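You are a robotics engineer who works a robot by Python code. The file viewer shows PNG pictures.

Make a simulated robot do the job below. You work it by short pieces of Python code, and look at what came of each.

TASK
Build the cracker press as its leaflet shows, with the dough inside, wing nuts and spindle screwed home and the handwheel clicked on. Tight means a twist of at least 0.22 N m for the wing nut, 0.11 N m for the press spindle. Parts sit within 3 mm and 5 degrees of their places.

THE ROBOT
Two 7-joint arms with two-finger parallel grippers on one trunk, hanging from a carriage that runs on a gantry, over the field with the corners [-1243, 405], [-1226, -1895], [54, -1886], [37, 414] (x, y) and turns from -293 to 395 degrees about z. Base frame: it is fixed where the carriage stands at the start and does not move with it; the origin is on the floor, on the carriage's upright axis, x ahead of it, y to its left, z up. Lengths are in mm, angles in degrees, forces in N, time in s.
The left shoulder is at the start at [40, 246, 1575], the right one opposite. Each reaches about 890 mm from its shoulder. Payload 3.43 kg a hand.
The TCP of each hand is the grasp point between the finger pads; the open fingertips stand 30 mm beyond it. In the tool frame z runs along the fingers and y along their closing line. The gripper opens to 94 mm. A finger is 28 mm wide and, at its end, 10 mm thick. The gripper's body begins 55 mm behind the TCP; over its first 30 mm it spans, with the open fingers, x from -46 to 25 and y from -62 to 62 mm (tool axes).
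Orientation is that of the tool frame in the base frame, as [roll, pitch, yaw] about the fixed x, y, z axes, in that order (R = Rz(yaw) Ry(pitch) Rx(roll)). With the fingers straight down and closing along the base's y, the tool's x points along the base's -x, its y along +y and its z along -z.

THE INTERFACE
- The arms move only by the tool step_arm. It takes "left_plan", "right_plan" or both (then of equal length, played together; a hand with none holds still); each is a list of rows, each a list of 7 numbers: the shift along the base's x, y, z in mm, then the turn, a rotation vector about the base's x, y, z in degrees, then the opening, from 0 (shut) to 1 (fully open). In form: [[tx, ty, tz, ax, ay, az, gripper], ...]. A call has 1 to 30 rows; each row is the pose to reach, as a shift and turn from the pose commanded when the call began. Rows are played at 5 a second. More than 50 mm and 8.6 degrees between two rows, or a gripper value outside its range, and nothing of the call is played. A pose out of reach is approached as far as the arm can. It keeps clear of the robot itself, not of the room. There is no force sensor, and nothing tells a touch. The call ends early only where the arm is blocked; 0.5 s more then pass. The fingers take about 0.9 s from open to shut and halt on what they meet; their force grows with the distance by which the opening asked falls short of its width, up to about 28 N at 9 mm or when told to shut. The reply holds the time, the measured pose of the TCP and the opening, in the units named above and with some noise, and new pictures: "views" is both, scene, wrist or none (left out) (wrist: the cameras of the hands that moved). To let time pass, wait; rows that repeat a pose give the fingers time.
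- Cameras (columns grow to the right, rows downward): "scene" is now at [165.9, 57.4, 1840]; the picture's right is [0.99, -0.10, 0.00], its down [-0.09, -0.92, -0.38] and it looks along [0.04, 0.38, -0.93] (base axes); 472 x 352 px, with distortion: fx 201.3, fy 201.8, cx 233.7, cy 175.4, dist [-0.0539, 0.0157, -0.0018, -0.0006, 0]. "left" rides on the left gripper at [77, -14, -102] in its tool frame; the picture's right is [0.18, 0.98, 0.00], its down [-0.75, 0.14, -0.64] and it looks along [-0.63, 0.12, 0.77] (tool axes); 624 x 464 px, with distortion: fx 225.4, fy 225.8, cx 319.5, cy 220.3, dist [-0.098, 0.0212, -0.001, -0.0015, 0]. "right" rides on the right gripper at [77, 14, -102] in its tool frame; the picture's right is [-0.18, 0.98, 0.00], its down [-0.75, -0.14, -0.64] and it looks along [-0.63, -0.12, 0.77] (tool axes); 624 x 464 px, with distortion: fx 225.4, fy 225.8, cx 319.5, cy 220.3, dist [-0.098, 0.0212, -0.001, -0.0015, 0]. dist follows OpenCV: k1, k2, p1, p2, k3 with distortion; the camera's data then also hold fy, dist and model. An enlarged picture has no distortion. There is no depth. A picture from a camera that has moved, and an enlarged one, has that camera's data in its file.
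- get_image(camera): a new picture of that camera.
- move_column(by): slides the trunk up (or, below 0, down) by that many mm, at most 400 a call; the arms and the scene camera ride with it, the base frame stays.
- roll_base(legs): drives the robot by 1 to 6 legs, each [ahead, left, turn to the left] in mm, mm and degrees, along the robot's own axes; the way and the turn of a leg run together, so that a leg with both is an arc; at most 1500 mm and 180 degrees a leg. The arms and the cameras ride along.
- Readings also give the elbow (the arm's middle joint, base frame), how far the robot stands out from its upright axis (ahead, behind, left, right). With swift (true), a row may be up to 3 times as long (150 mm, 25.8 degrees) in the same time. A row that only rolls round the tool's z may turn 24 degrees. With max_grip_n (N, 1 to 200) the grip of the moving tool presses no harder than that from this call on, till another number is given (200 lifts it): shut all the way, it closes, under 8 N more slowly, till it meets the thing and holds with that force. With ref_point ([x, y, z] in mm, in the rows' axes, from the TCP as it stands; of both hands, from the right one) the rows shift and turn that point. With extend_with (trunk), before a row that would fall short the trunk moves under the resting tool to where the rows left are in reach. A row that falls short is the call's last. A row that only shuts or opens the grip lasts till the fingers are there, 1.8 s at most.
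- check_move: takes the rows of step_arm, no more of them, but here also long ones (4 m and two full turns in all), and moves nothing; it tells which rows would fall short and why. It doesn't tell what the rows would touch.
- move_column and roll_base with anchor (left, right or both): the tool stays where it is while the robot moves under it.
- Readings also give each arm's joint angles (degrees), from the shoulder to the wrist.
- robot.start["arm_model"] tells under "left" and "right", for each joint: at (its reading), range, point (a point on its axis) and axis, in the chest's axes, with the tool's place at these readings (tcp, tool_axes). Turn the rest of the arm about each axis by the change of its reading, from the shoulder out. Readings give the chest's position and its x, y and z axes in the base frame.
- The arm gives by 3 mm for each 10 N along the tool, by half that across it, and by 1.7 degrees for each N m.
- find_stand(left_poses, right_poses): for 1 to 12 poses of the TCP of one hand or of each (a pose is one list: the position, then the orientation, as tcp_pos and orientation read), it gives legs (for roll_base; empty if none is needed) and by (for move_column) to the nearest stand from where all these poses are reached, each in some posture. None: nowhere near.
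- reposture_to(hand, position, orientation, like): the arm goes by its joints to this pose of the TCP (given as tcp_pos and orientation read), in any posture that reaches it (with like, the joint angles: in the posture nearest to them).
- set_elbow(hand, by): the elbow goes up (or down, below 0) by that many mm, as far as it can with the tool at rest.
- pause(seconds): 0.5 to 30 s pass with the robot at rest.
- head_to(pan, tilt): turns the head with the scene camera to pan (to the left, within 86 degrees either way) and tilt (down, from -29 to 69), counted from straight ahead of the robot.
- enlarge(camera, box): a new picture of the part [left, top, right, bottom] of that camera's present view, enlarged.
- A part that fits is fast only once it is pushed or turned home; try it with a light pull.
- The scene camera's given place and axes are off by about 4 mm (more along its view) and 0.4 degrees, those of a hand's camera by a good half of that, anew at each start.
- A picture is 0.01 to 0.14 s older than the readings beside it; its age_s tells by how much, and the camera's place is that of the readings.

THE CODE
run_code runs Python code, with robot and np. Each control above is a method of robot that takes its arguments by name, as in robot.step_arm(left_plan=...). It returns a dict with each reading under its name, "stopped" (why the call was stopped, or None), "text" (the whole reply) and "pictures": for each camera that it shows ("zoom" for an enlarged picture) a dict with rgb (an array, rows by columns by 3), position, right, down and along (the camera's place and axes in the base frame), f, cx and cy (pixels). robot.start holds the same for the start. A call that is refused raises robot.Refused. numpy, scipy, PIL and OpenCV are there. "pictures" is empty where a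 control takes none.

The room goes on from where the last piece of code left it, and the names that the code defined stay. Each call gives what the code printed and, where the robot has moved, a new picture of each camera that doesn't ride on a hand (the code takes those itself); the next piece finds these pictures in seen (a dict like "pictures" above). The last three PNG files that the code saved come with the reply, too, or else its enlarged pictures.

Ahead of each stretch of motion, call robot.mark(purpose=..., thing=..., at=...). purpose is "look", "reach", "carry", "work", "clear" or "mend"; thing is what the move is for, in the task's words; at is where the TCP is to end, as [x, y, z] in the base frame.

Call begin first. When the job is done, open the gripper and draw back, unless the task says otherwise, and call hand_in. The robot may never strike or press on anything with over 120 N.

Request:
begin()

```text
The code runs in /workdir/runs/start0.
clock: 0.0
left_tcp_pos: [264.1, 289.9, 1107.8]
left_orientation: [-179.9, 0.0, 179.9]
left_finger_gap: 94.0
left_joint angles: [-27.9, -3.8, 8.4, 128.8, 3.1, -100.6, -12.2]
left_elbow: [-94.5, 227.7, 1262.3]
right_tcp_pos: [543.3, 14.1, 1091.4]
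right_orientation: [-180.0, 0.1, -180.0]
right_finger_gap: 94.2
right_joint angles: [28.8, -13.9, -23.5, 59.8, -2.3, -91.5, 29.4]
right_elbow: [221.8, -154.0, 1302.9]
trunk travel left (down, up): [-728.0, 53.0]
robot x, y, heading: [-0.2, 0.5, -0.1]
stands out: [595.0, 158.0, 352.0, 316.0]
chest position: [0.4, -0.3, 1575.5]
chest axes: [[1.0, 0.0, 0.0], [0.0, 1.0, 0.0], [0.0, 0.0, 1.0]]
head pan, tilt: [84.1, 67.7]
at 0 s; pictures: scene
```

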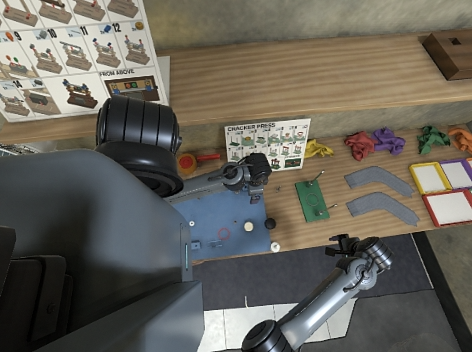

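```python
from PIL import Image
import cv2, json
print({k:v for k,v in robot.start.items() if k not in('pictures',)})
def save(p,name,scale=1):
    im=Image.fromarray(np.asarray(p['rgb']).astype('uint8'))
    if scale!=1: im=im.resize((int(im.width*scale),int(im.height*scale)),Image.LANCZOS)
    im.save(name)
r=robot.enlarge(camera='scene',box=[215,110,320,185]); save(r['pictures']['zoom'],'a.png');print({k:v for k,v in r['pictures']['zoom'].items() if k!='rgb'}, r['pictures']['zoom']['rgb'].shape)
r=robot.enlarge(camera='scene',box=[160,150,350,280]); save(r['pictures']['zoom'],'b.png')
r=robot.get_image(camera='left'); save(r['pictures']['left'],'c.png'); print({k:v for k,v in r['pictures']['left'].items() if k!='rgb'})
```

```text
{'stopped': None, 'text': 'clock: 0.0\nleft_tcp_pos: [264.1, 289.9, 1107.8]\nleft_orientation: [-179.9, 0.0, 179.9]\nleft_finger_gap: 94.0\nleft_joint angles: [-27.9, -3.8, 8.4, 128.8, 3.1, -100.6, -12.2]\nleft_elbow: [-94.5, 227.7, 1262.3]\nright_tcp_pos: [543.3, 14.1, 1091.4]\nright_orientation: [-180.0, 0.1, -180.0]\nright_finger_gap: 94.2\nright_joint angles: [28.8, -13.9, -23.5, 59.8, -2.3, -91.5, 29.4]\nright_elbow: [221.8, -154.0, 1302.9]\ntrunk travel left (down, up): [-728.0, 53.0]\nrobot x, y, heading: [-0.2, 0.5, -0.1]\nstands out: [595.0, 158.0, 352.0, 316.0]\nchest position: [0.4, -0.3, 1575.5]\nchest axes: [[1.0, 0.0, 0.0], [0.0, 1.0, 0.0], [0.0, 0.0, 1.0]]\nhead pan, tilt: [84.1, 67.7]', 'clock': 0.0, 'left_tcp_pos': [264.1, 289.9, 1107.8], 'left_orientation': [-179.9, 0.0, 179.9], 'left_finger_gap': 94.0, 'left_joint angles': [-27.9, -3.8, 8.4, 128.8, 3.1, -100.6, -12.2], 'left_elbow': [-94.5, 227.7, 1262.3], 'right_tcp_pos': [543.3, 14.1, 1091.4], 'right_orientation': [-180.0, 0.1, -180.0], 'right_finger_gap': 94.2, 'right_joint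 angles': [28.8, -13.9, -23.5, 59.8, -2.3, -91.5, 29.4], 'right_elbow': [221.8, -154.0, 1302.9], 'trunk travel left (down, up)': [-728.0, 53.0], 'robot x, y, heading': [-0.2, 0.5, -0.1], 'stands out': [595.0, 158.0, 352.0, 316.0], 'chest position': [0.4, -0.3, 1575.5], 'chest axes': [[1.0, 0.0, 0.0], [0.0, 1.0, 0.0], [0.0, 0.0, 1.0]], 'head pan, tilt': [84.1, 67.7], 'arm_model': {'left': {'at': [-27.93, -3.85, 8.41, 128.8, 3.06, -100.65, -12.22], 'range': [[-66.0, 170.0], [-23.0, 147.0], [-147.0, 147.0], [2.0, 144.0], [-84.0, 84.0], [-115.0, 115.0], [-172.0, 172.0]], 'point': [[40.0, 173.2, 0.0], [40.0, 246.2, 0.0], [-7.5, 239.4, -89.6], [-91.1, 228.0, -313.4], [189.2, 273.3, -291.9], [264.3, 289.6, -277.5], [264.3, 289.6, -332.5]], 'axis': [[0.0, -1.0, 0.0], [0.8836, 0.0, -0.4683], [0.4673, 0.0671, 0.8816], [0.1603, -0.987, -0.0099], [-0.1806, -0.0391, 0.9828], [0.2118, -0.9773, 0.0], [0.0, 0.0, 1.0]], 'slides': [False, False, False, False, False, False, False], 'tcp': [264.3, 289.6, -467.5], 'tool_axes': [[-1.0, -0.0001, 0.0], [-0.0001, 1.0, 0.0], [0.0, 0.0, -1.0]]}, 'right': {'at': [28.78, -13.9, -23.5, 59.8, -2.27, -91.5, 29.38], 'range': [[-66.0, 170.0], [-23.0, 147.0], [-147.0, 147.0], [2.0, 144.0], [-84.0, 84.0], [-115.0, 115.0], [-172.0, 172.0]], 'point': [[40.0, -173.2, 0.0], [40.0, -246.2, 0.0], [87.5, -221.8, -86.5], [222.0, -152.7, -271.8], [474.6, -23.4, -295.6], [542.7, 14.9, -293.6], [542.7, 14.9, -348.6]], 'axis': [[0.0, -1.0, 0.0], [-0.8765, 0.0, -0.4815], [0.4674, 0.2402, -0.8508], [0.4556, -0.8902, -0.001], [0.0228, 0.0128, -0.9997], [0.4906, -0.8714, 0.0], [0.0, 0.0, -1.0]], 'slides': [False, False, False, False, False, False, False], 'tcp': [542.7, 14.9, -483.6], 'tool_axes': [[-1.0, 0.0001, 0.0], [0.0001, 1.0, 0.0], [0.0, 0.0, -1.0]]}}}
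{'position': array([ 165.9,   57.4, 1840. ]), 'right': array([ 0.9947, -0.1024,  0.    ]), 'down': array([-0.0947, -0.9207, -0.3787]), 'along': array([ 0.0388,  0.3767, -0.9255]), 'f': 893.4, 'cx': 83.1, 'cy': 300.2, 'age_s': 0.029} (351, 472, 3)
{'position': array([ 187.5,  275. , 1209. ]), 'right': array([-1.844e-01,  9.829e-01,  5.000e-04]), 'down': array([0.7537, 0.1411, 0.6419]), 'along': array([ 0.6308,  0.1188, -0.7668]), 'f': 225.4, 'cx': 319.5, 'cy': 220.3, 'fy': 225.8, 'dist': array([-0.098 ,  0.0212, -0.001 , -0.0015,  0.    ]), 'model': 'radial', 'age_s': 0.04}
at 0 s; pictures: a.png, b.png, c.png
```

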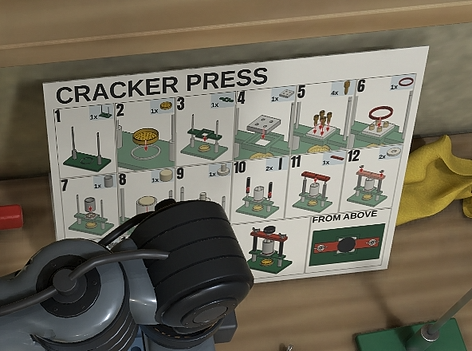

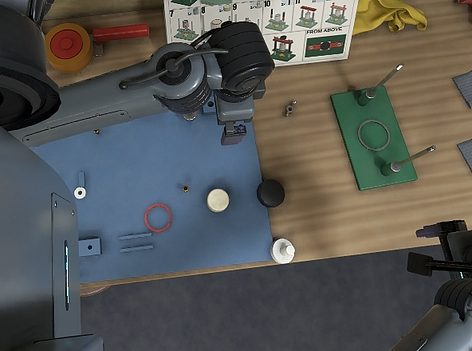

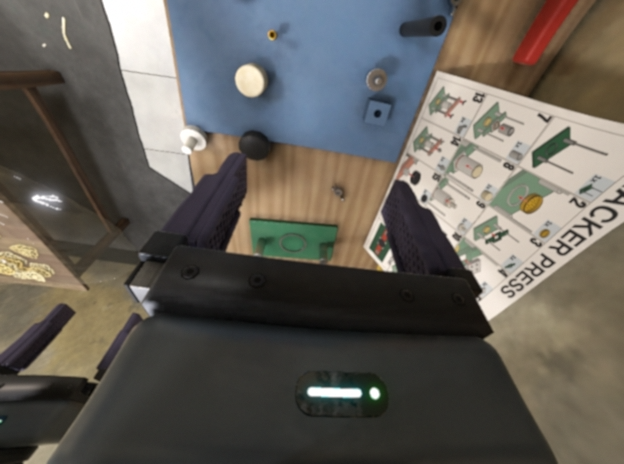

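```python
def zoom(cam,box,name=None,scale=2):
    r=robot.enlarge(camera=cam,box=[int(b) for b in box]); p=r['pictures']['zoom']
    if name: save(p,name,scale)
    return p
zoom('scene',[224,124,270,158],'a.png',2.5)
zoom('scene',[264,120,310,154],'b.png',2.5)
zoom('scene',[262,140,308,174],'c.png',2.5)
```

```text
at 0 s; pictures: a.png, b.png, c.png
```

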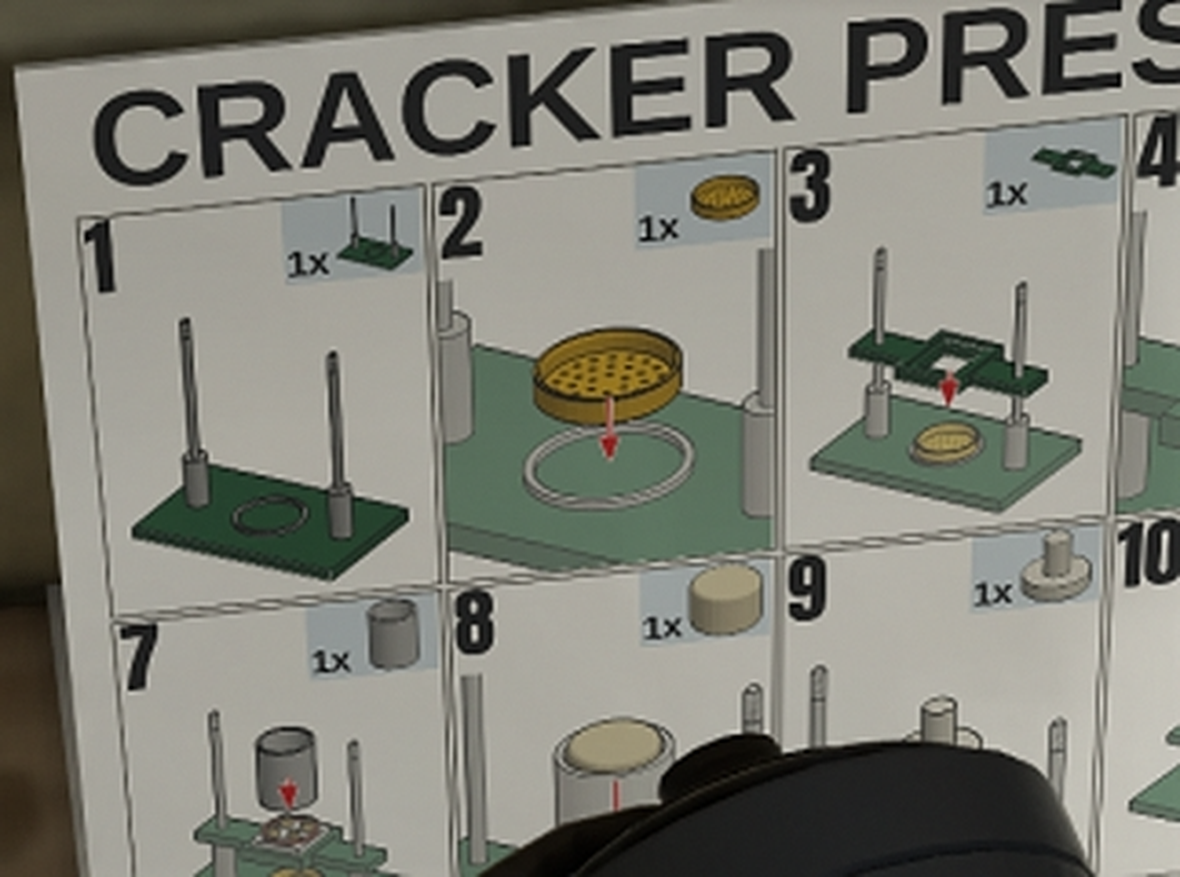

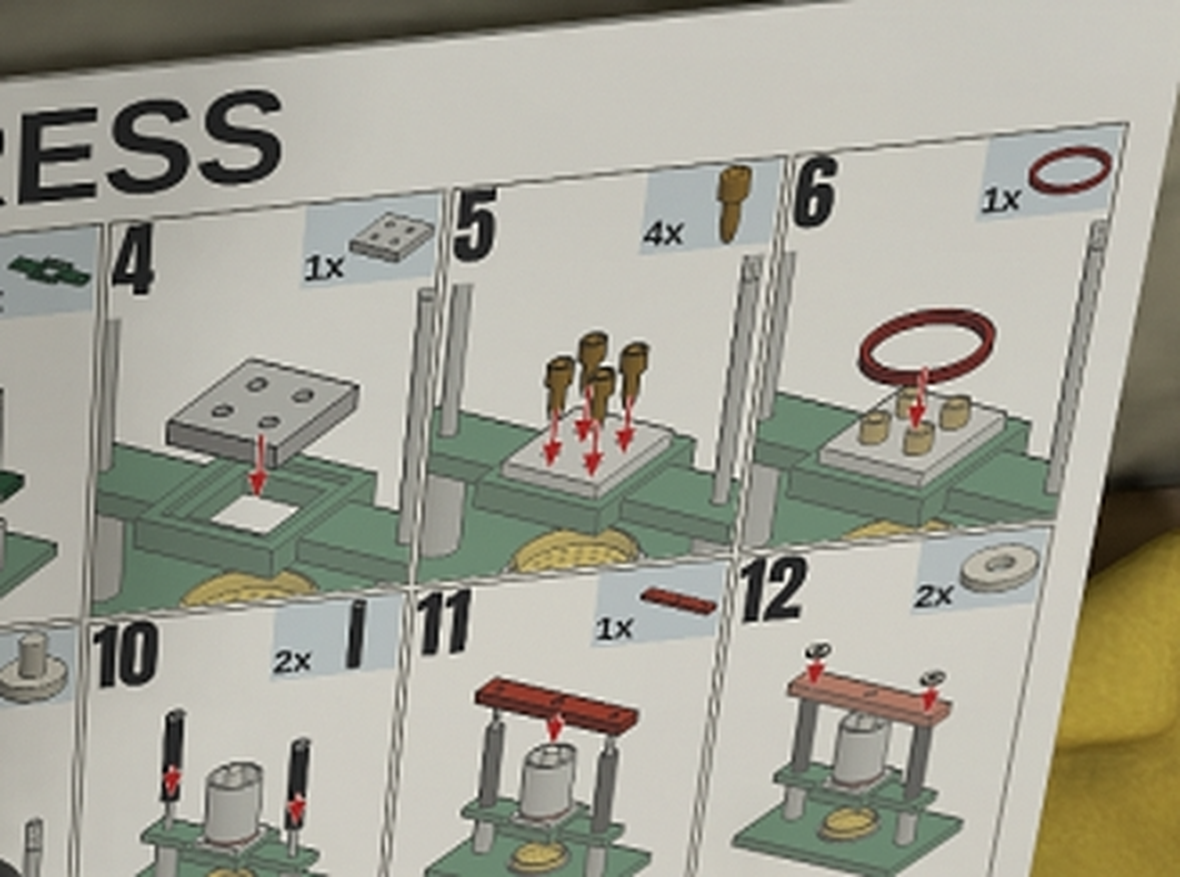

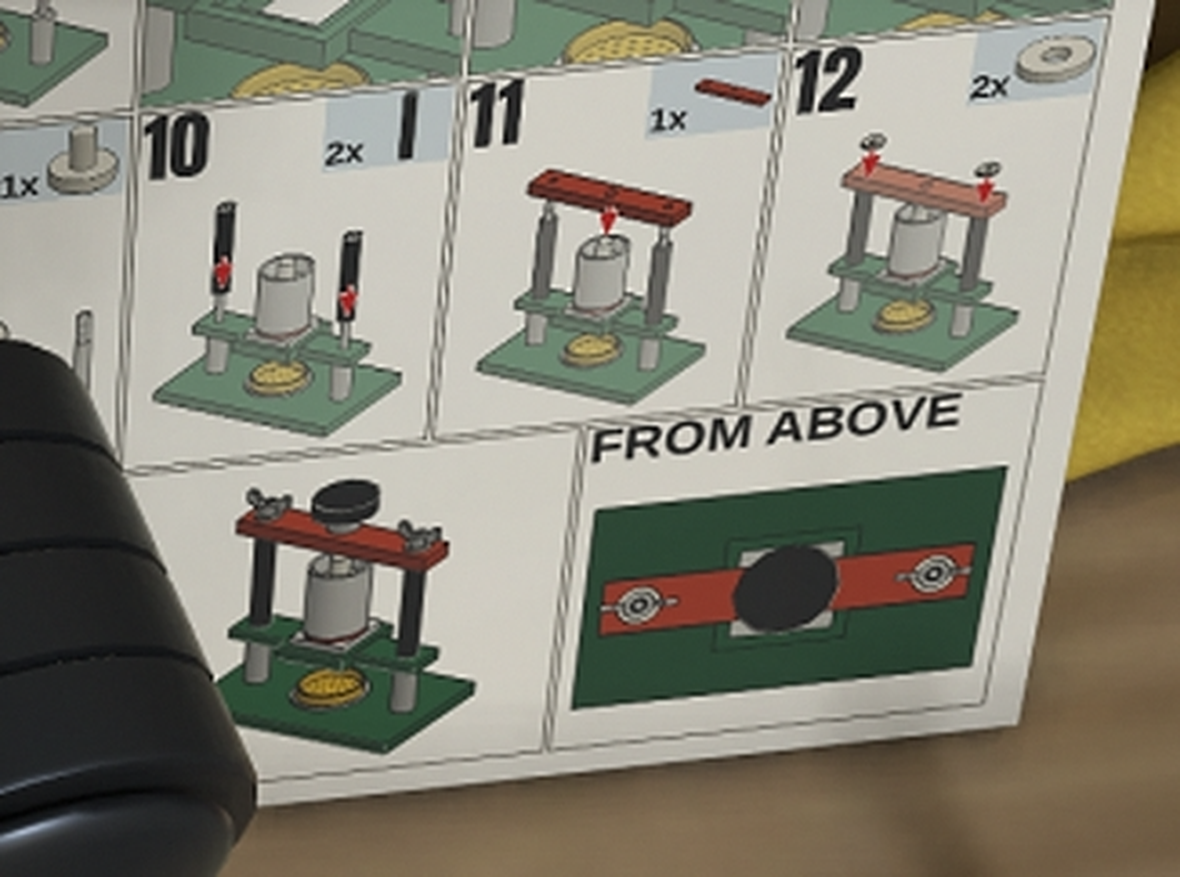

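```python
def zoomr(cam,box,name,rot,scale=2):
    p=zoom(cam,box)
    im=Image.fromarray(np.asarray(p['rgb']).astype('uint8')); im=im.resize((int(im.width*scale),int(im.height*scale)),Image.LANCZOS).rotate(rot,expand=True,resample=Image.BICUBIC); im.save(name); return p
zoomr('left',[390,65,510,175],'a.png',110,1.7)
zoomr('left',[410,130,530,240],'b.png',110,1.7)
zoomr('left',[465,90,605,230],'c.png',110,1.7)
```

```text
at 0 s; pictures: a.png, b.png, c.png
```

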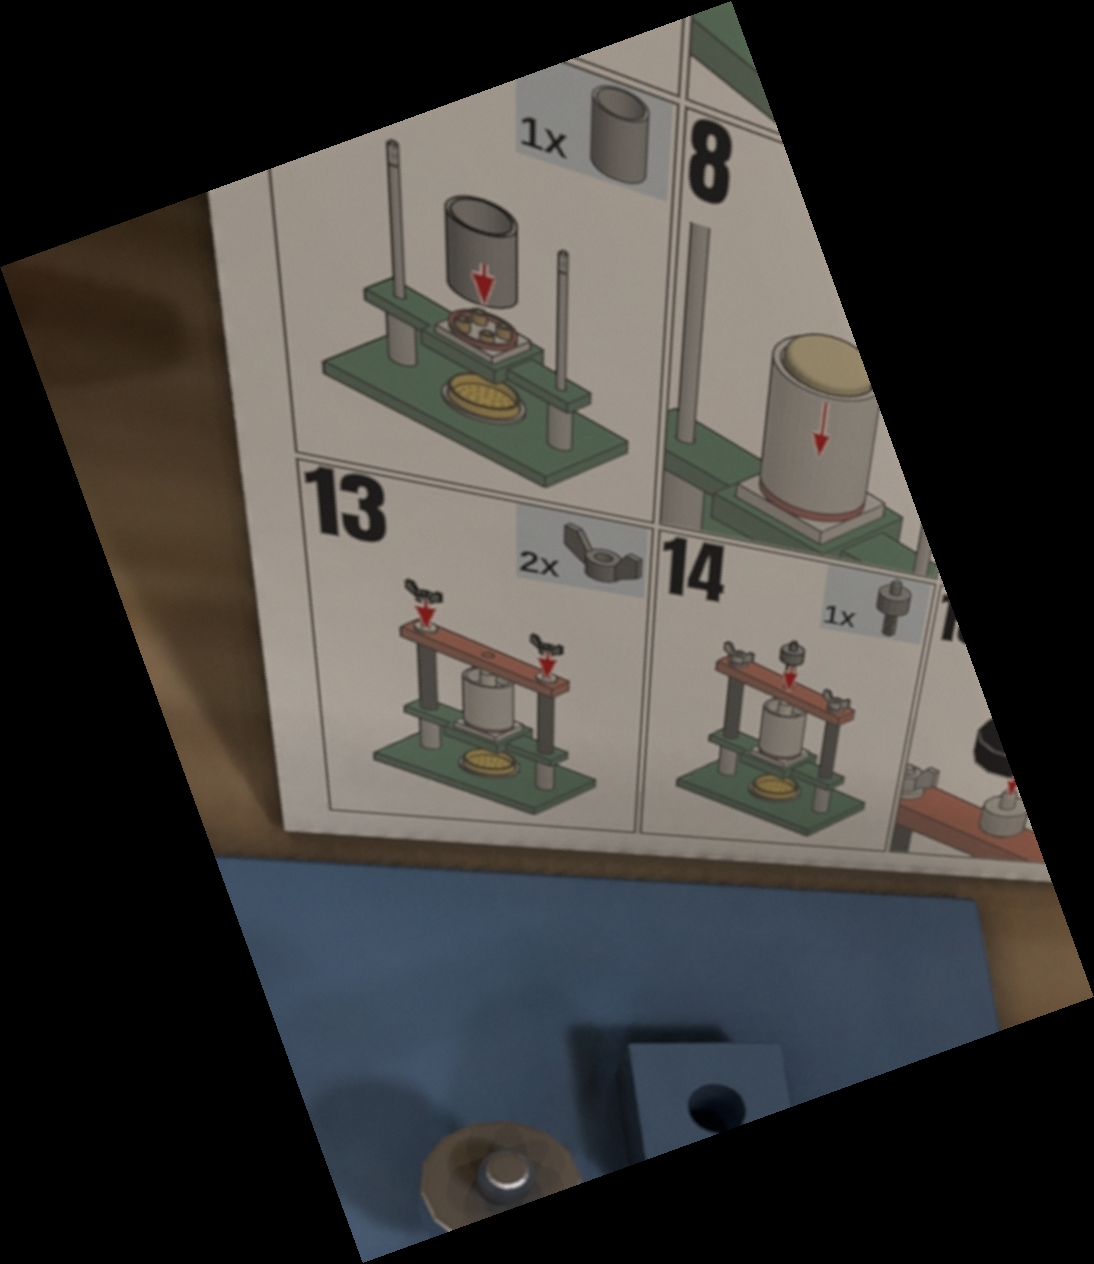

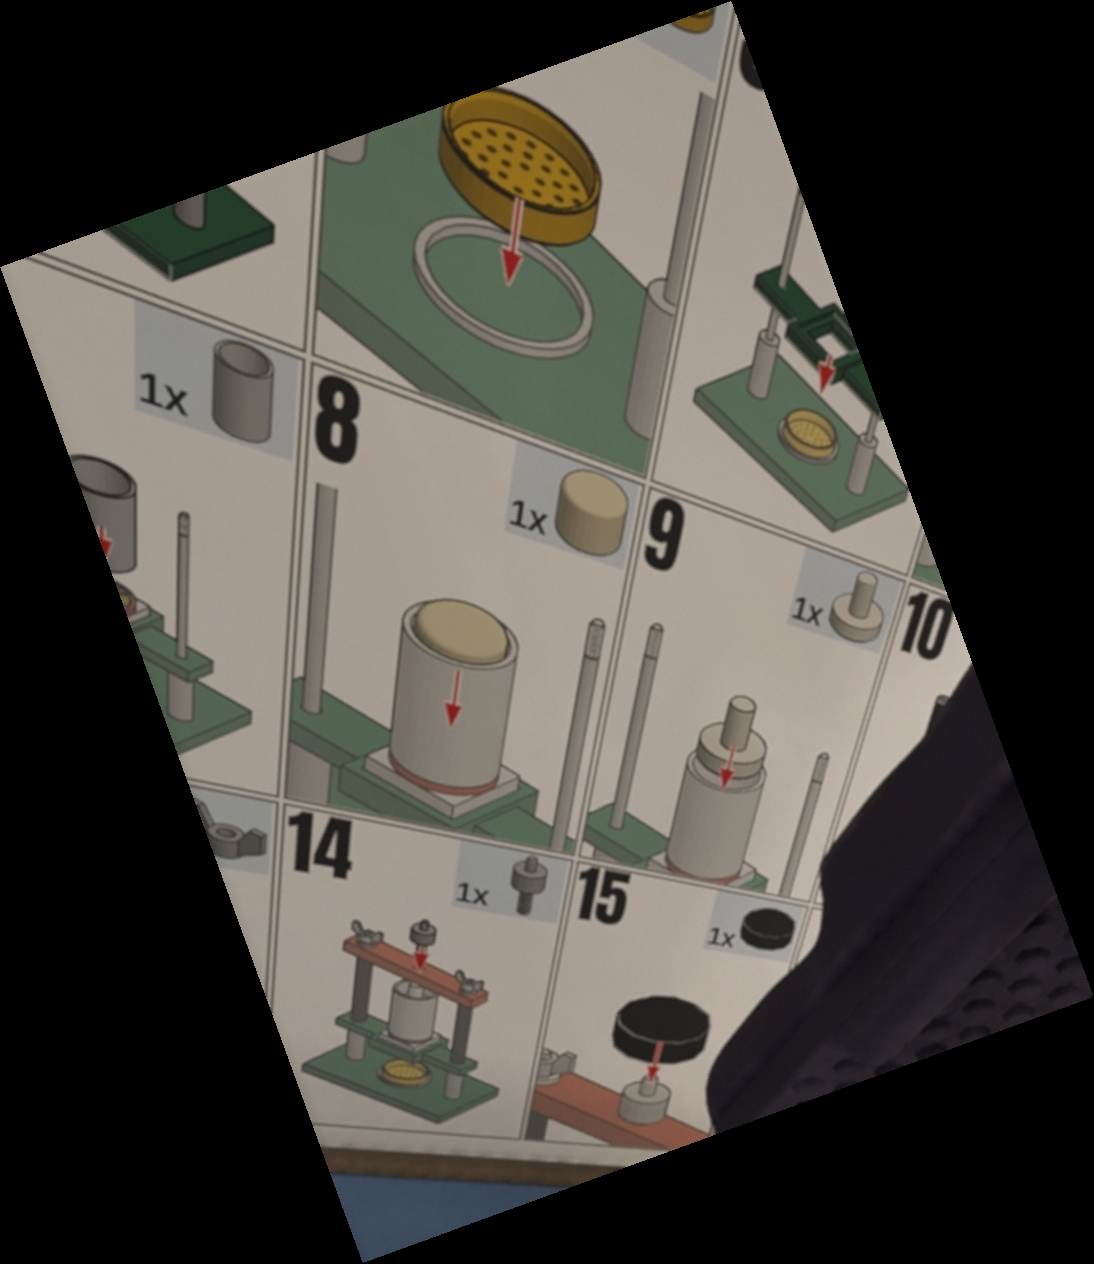

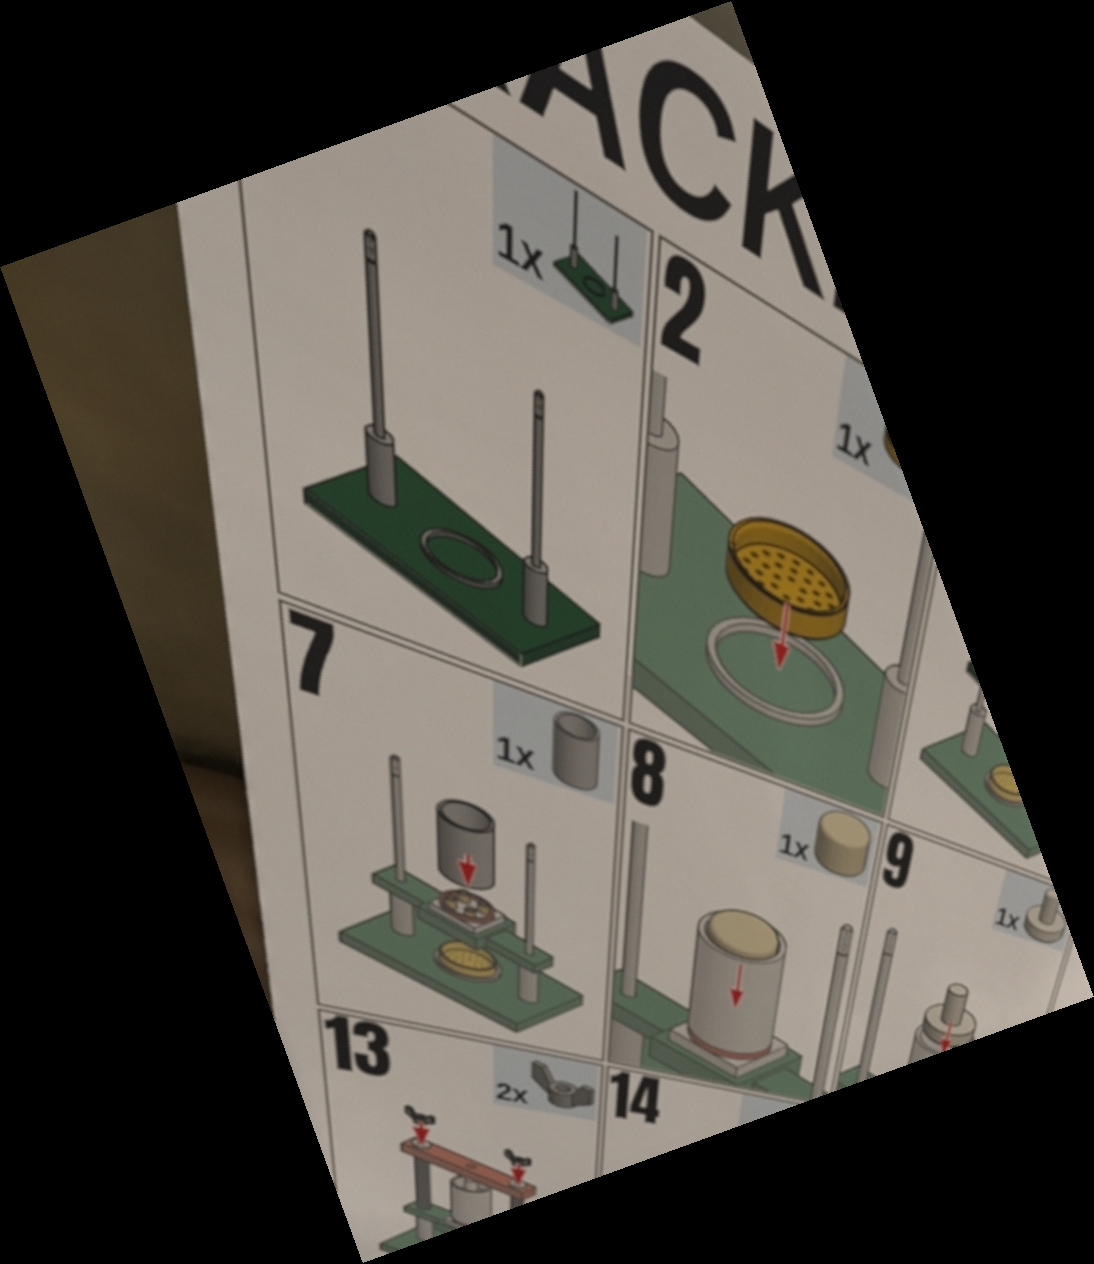

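```python
from scipy.spatial.transform import Rotation as Rot
np.set_printoptions(precision=2,suppress=True,linewidth=150)
def ray(p,u,v):
    fx=p['f']; fy=p.get('fy',fx)
    if p.get('dist') is not None:
        K=np.array([[fx,0,p['cx']],[0,fy,p['cy']],[0,0,1.]])
        xy=cv2.undistortPointsIter(np.array([[[u,v]]],float),K,np.array(p['dist'],float),None,None,(cv2.TERM_CRITERIA_COUNT|cv2.TERM_CRITERIA_EPS,100,1e-9))[0,0]
    else: xy=np.array([(u-p['cx'])/fx,(v-p['cy'])/fy])
    d=np.array(p['right'])*xy[0]+np.array(p['down'])*xy[1]+np.array(p['along'])
    return np.array(p['position'],float),d/np.linalg.norm(d)
def onz(p,u,v,z):
    o,d=ray(p,u,v); return o+d*(z-o[2])/d[2]
def proj(p,X):
    X=np.atleast_2d(np.array(X,float))-np.array(p['position'])
    c=np.stack([X@p['right'],X@p['down'],X@p['along']],1)
    fx=p['f']; fy=p.get('fy',fx)
    x=c[:,0]/c[:,2]; y=c[:,1]/c[:,2]
    if p.get('dist') is not None:
        k1,k2,p1,p2,k3=p['dist']; r2=x*x+y*y; k=1+k1*r2+k2*r2*r2+k3*r2**3
        x,y=x*k+2*p1*x*y+p2*(r2+2*x*x), y*k+p1*(r2+2*y*y)+2*p2*x*y
    return np.stack([fx*x+p['cx'],fy*y+p['cy']],1)
def tri(*obs):
    A=np.zeros((3,3));b=np.zeros(3);R=[]
    for p,u,v in obs:
        o,d=ray(p,u,v);M=np.eye(3)-np.outer(d,d);A+=M;b+=M@o;R.append((o,M))
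    X=np.linalg.solve(A,b)
    return X,[round(float(np.linalg.norm(M@(X-o))),2) for o,M in R]
S0=robot.get_image(camera='scene')['pictures']['scene']
L0=robot.get_image(camera='left')['pictures']['left']
R0=robot.get_image(camera='right')['pictures']['right']
print('dough',tri((S0,248,227),(L0,251,80)))
print('ring base',tri((S0,311,200),(L0,294,243)))
print('nut',tri((S0,277.5,190),(L0,339,192)))
save(R0,'a.png',1.5); save(S0,'b.png',2.5)
zoom('left',[160,0,470,220],'c.png',2)
```

```text
dough (array([249.44, 186.91, 842.15]), [0.13, 0.13])
ring base (array([600.85, 290.29, 812.19]), [3.39, 3.39])
nut (array([434.87, 365.91, 807.85]), [2.72, 2.72])
at 0 s; pictures: a.png, b.png, c.png
```

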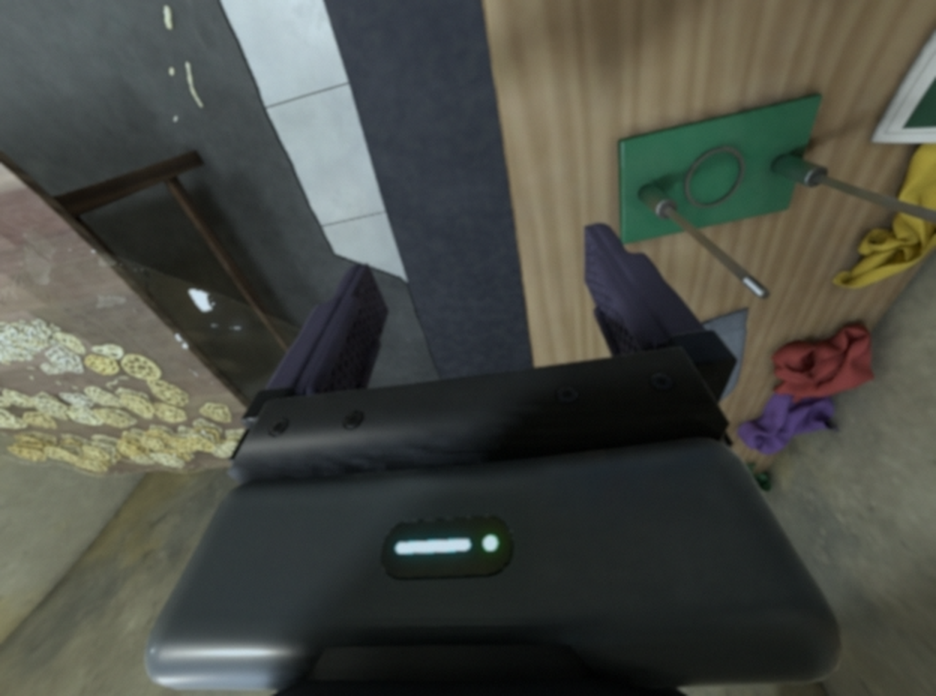

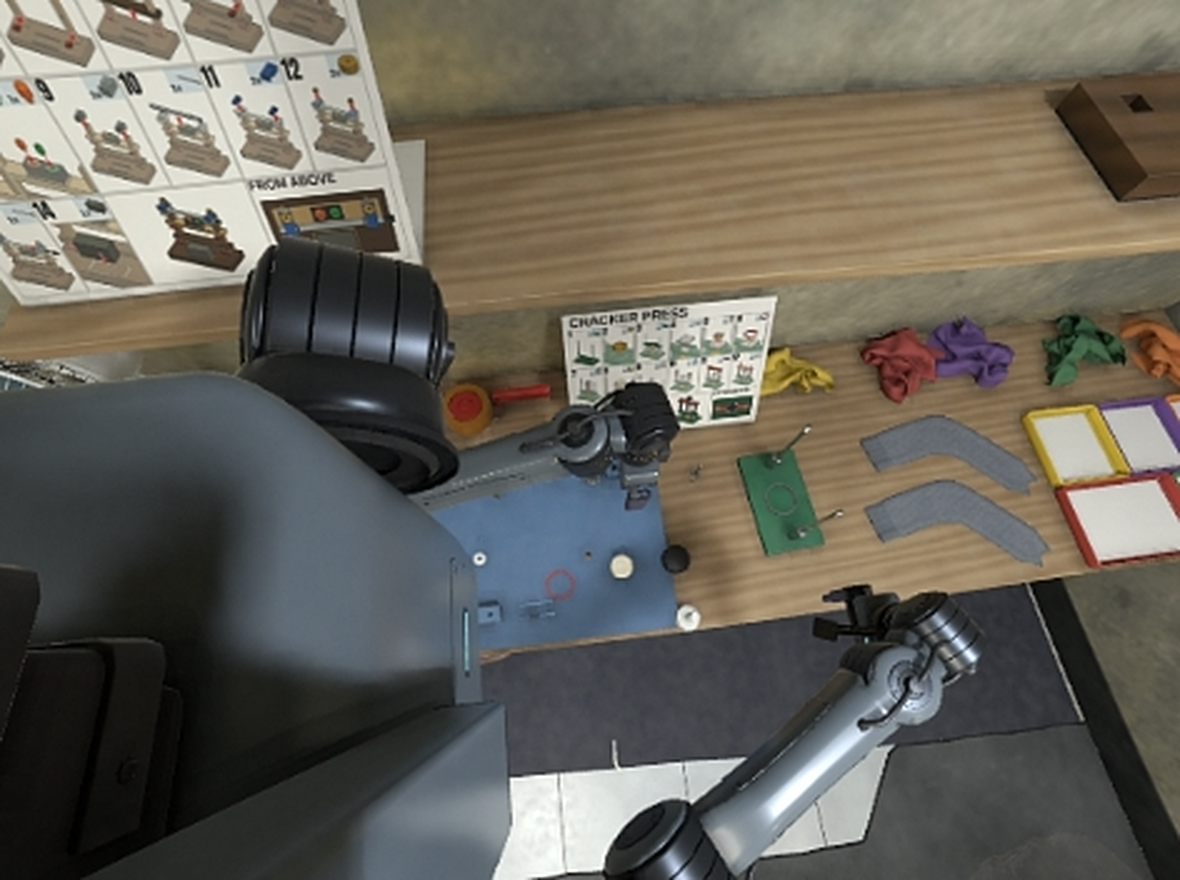

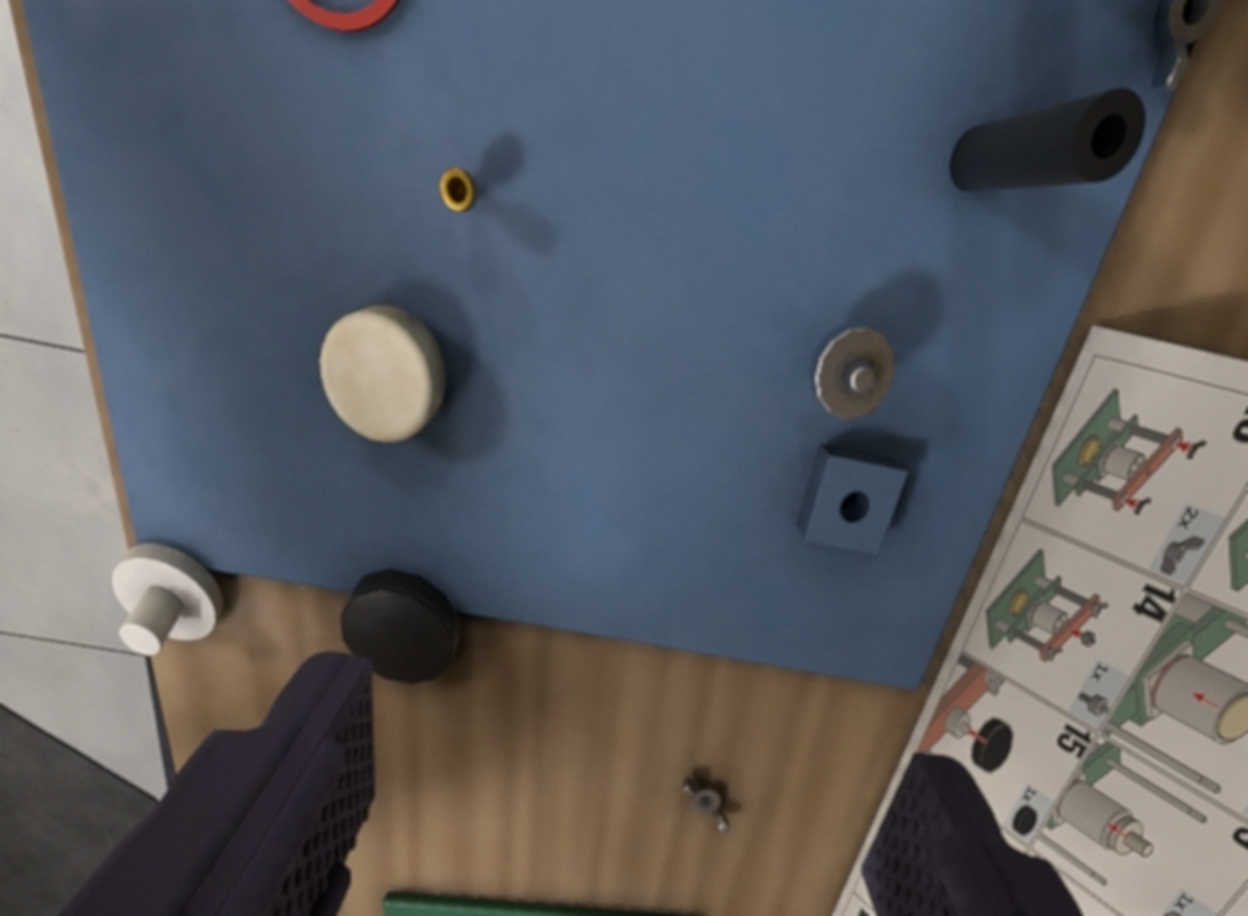

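```python
for n,(u,v) in dict(edgeL=(192,262),edgeR=(420,231),matFR=(271,251),leafBR=(302,169),wall=(350,134),wall2=(200,152)).items():
    print(n,onz(S0,u,v,800))
print('post near top',tri((S0,335.5,205),(R0,510,196)))
print('post near collar',tri((S0,321,213),(R0,444,139)))
print('post far collar',tri((S0,310.5,183.5),(R0,545,118)))
print('ring',tri((S0,312,199.5),(R0,477,117),(L0,294,243)))
print('leaf TL',tri((S0,224.5,127),(L0,623,125)))
for z in (1200,1300,1400): print(z,onz(S0,300,112,z),onz(S0,300,45,z))
Z1=zoom('scene',[285,160,345,230],'a.png',2)
Z2=zoom('right',[400,50,624,210],'b.png',2)
Z3=zoom('scene',[320,225,400,285],'c.png',2)
```

```text
edgeL [-35.41  54.98 800.  ]
edgeR [1142.34   69.09  800.  ]
matFR [350.08  65.72 800.  ]
leafBR [600.29 479.68 800.  ]
wall [957.43 681.69 800.  ]
wall2 [ 27.9  648.13 800.  ]
post near top (array([631.85, 217.48, 992.23]), [3.32, 3.32])
post near collar (array([639.37, 220.37, 808.51]), [0.25, 0.25])
post far collar (array([617.58, 380.44, 826.99]), [1.8, 1.8])
ring (array([617.48, 291.66, 790.54]), [8.83, 6.09, 4.6])
leaf TL (array([184.64, 749.18, 882.03]), [0.34, 0.34])
1200 [ 483.6  561.5 1200. ] [ 579.94  957.67 1200.  ]
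1300 [ 433.96  482.73 1300.  ] [ 515.25  817.   1300.  ]
1400 [ 384.32  403.97 1400.  ] [ 450.56  676.34 1400.  ]
at 0 s; pictures: a.png, b.png, c.png
```

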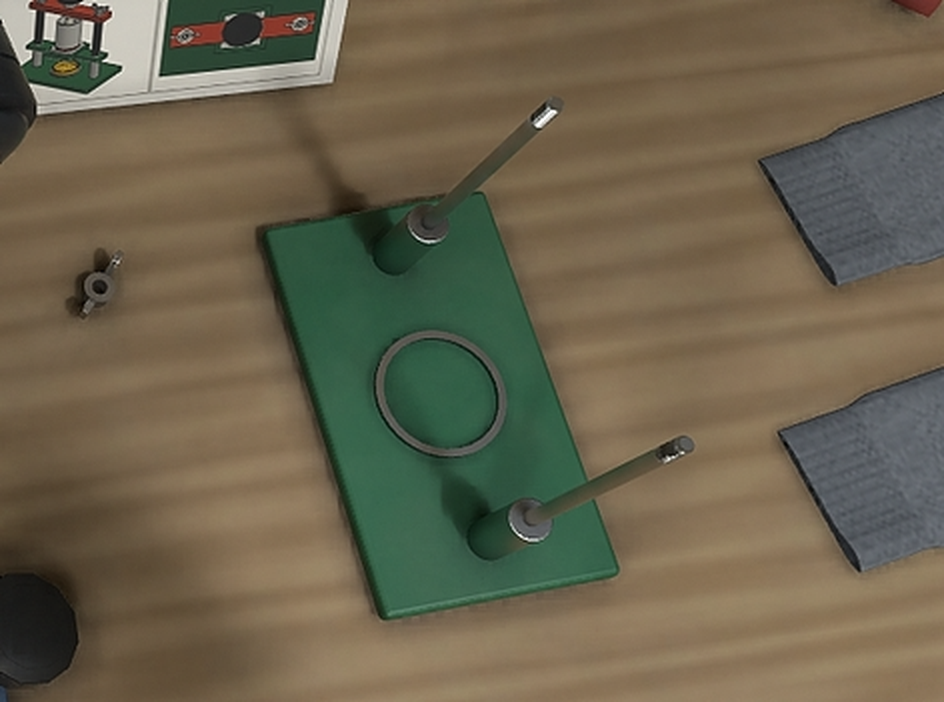

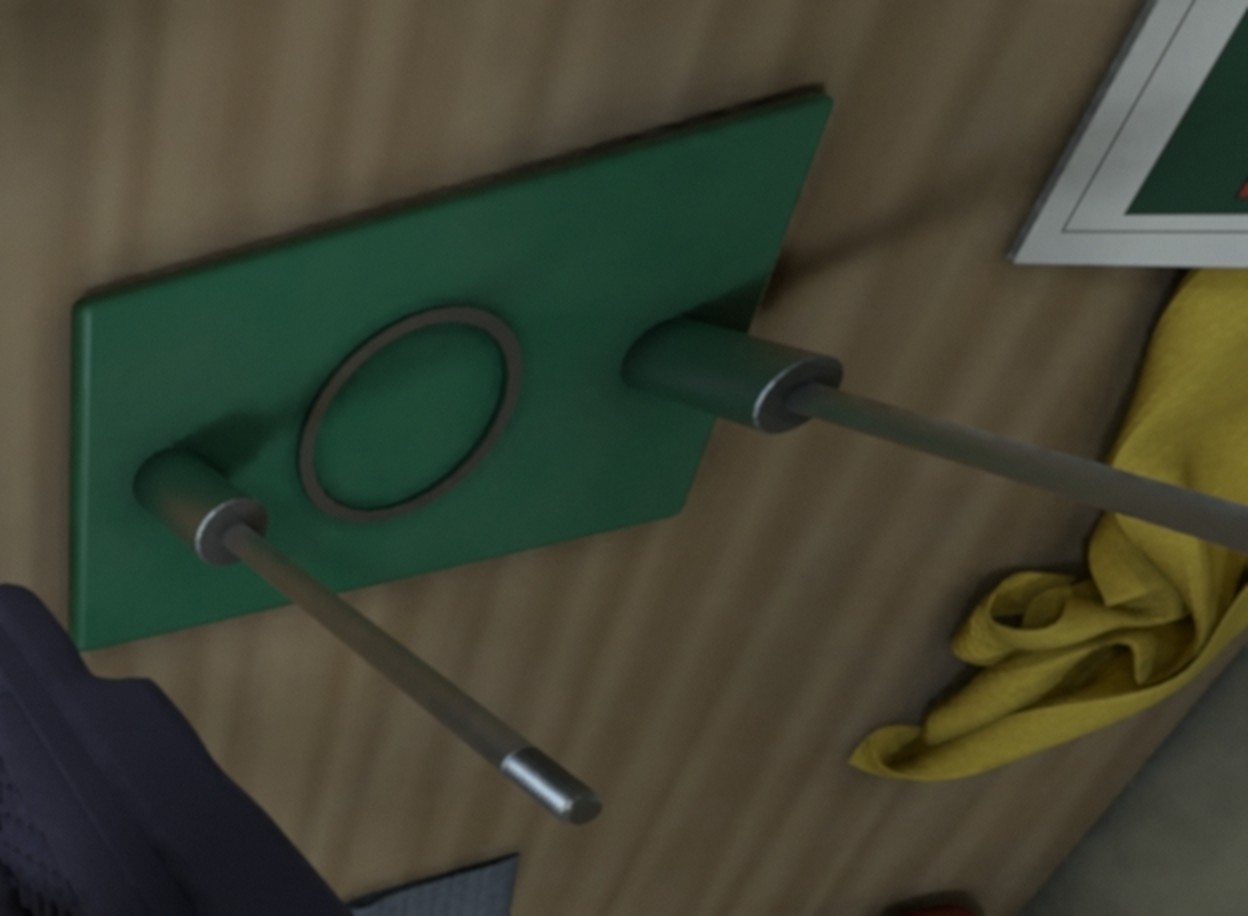

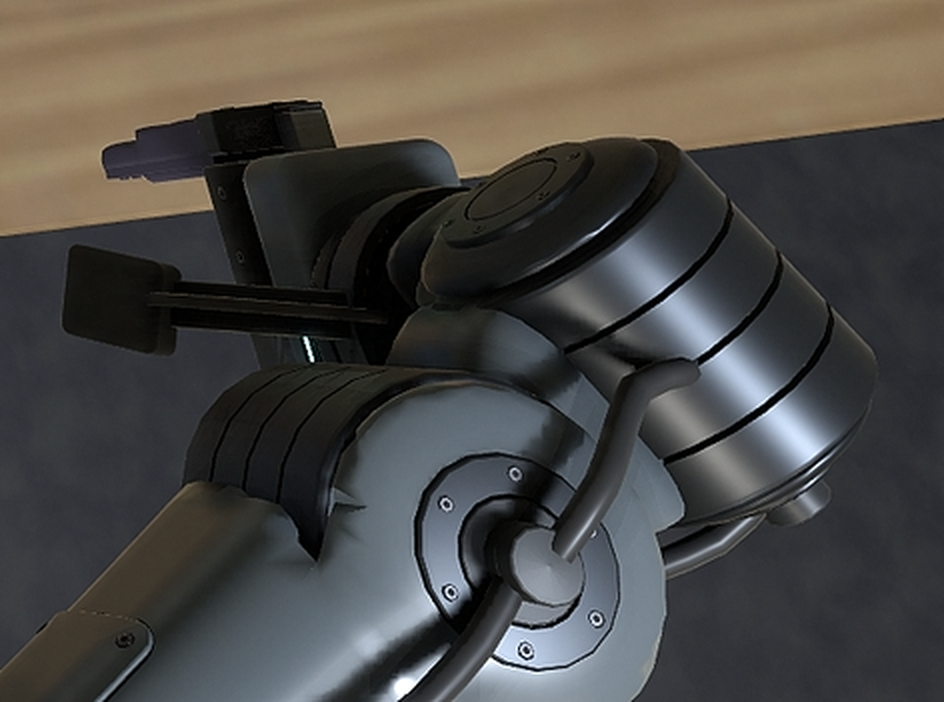

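```python
robot.mark(purpose='look',thing='parts of the cracker press on the bench',at=[543,14,1091])
r=robot.roll_base(legs=[[-78,-125,90]],anchor='right')
print(r['text'])
r=robot.head_to(pan=0,tilt=69)
print(r['text'])
S1=r['pictures']['scene']; print({k:v for k,v in S1.items() if k!='rgb'}); save(S1,'a.png',2.5)
```

```text
clock: 13.1
left_tcp_pos: [-260.2, 130.8, 1107.0]
left_orientation: [180.0, 0.0, -89.2]
left_finger_gap: 94.0
left_joint angles: [-27.9, -3.8, 8.4, 128.8, 3.1, -100.6, -12.2]
left_elbow: [-195.8, -226.4, 1258.8]
right_tcp_pos: [544.5, 21.0, 1091.7]
right_orientation: [179.9, 0.0, -179.1]
right_finger_gap: 94.2
right_joint angles: [-12.5, -13.2, 58.4, 118.5, 20.5, -101.5, 10.5]
right_elbow: [225.8, -142.9, 1244.4]
trunk travel left (down, up): [-728.0, 53.0]
robot x, y, heading: [34.9, -129.4, 90.8]
stands out: [310.0, 158.0, 352.0, 559.0]
chest position: [33.2, -130.3, 1574.4]
chest axes: [[-0.0136, 0.9999, 0.0], [-0.9999, -0.0136, 0.0], [0.0, 0.0, 1.0]]
head pan, tilt: [84.1, 67.7]
clock: 15.1
left_tcp_pos: [-260.1, 130.9, 1107.0]
left_orientation: [180.0, 0.0, -89.2]
left_finger_gap: 94.0
left_joint angles: [-27.9, -3.8, 8.4, 128.8, 3.1, -100.6, -12.2]
left_elbow: [-195.8, -226.4, 1258.8]
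right_tcp_pos: [544.6, 21.0, 1091.8]
right_orientation: [179.9, 0.0, -179.1]
right_finger_gap: 94.2
right_joint angles: [-12.6, -13.2, 58.4, 118.5, 20.5, -101.5, 10.5]
right_elbow: [229.8, -144.5, 1243.9]
trunk travel left (down, up): [-728.0, 53.0]
robot x, y, heading: [34.9, -129.4, 90.8]
stands out: [310.0, 158.0, 352.0, 559.0]
chest position: [33.2, -130.3, 1574.4]
chest axes: [[-0.0136, 0.9999, 0.0], [-0.9999, -0.0136, 0.0], [0.0, 0.0, 1.0]]
head pan, tilt: [0.0, 68.7]
{'position': array([  30.6,   86.7, 1839.1]), 'right': array([1.  , 0.01, 0.  ]), 'down': array([ 0.01, -0.93, -0.36]), 'along': array([-0.01,  0.36, -0.93]), 'f': 201.3, 'cx': 233.7, 'cy': 175.4, 'fy': 201.8, 'dist': array([-0.05,  0.02, -0.  , -0.  ,  0.  ]), 'model': 'radial', 'age_s': 0.022}
at 15 s; pictures: scene, a.png
```

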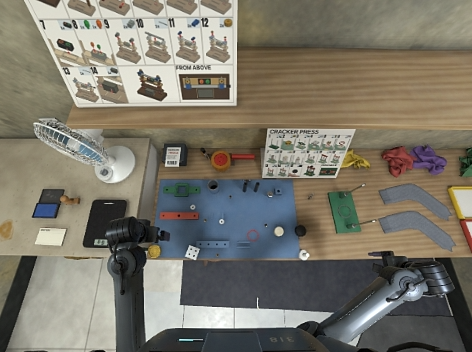

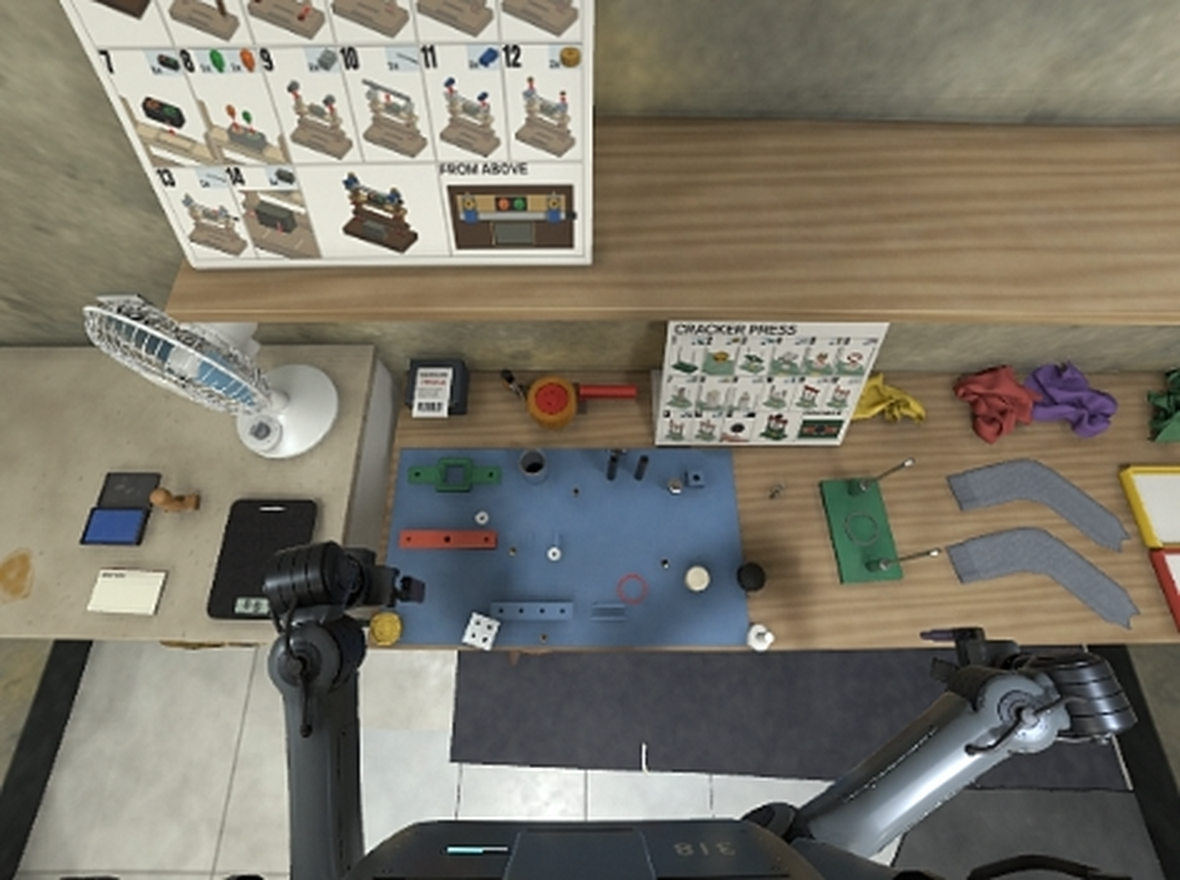

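```python
ZA=zoom('scene',[145,172,225,232],'a.png',2.5)
ZB=zoom('scene',[145,210,225,270],'b.png',2.5)
ZC=zoom('scene',[205,172,285,232],'c.png',2.5)
ZD=zoom('scene',[230,210,310,270])
ZE=zoom('scene',[300,176,380,236])
L1=robot.get_image(camera='left')['pictures']['left']
print(ZA['f'],ZA['rgb'].shape)
```

```text
1161.6 (351, 472, 3)
at 15 s; pictures: a.png, b.png, c.png
```

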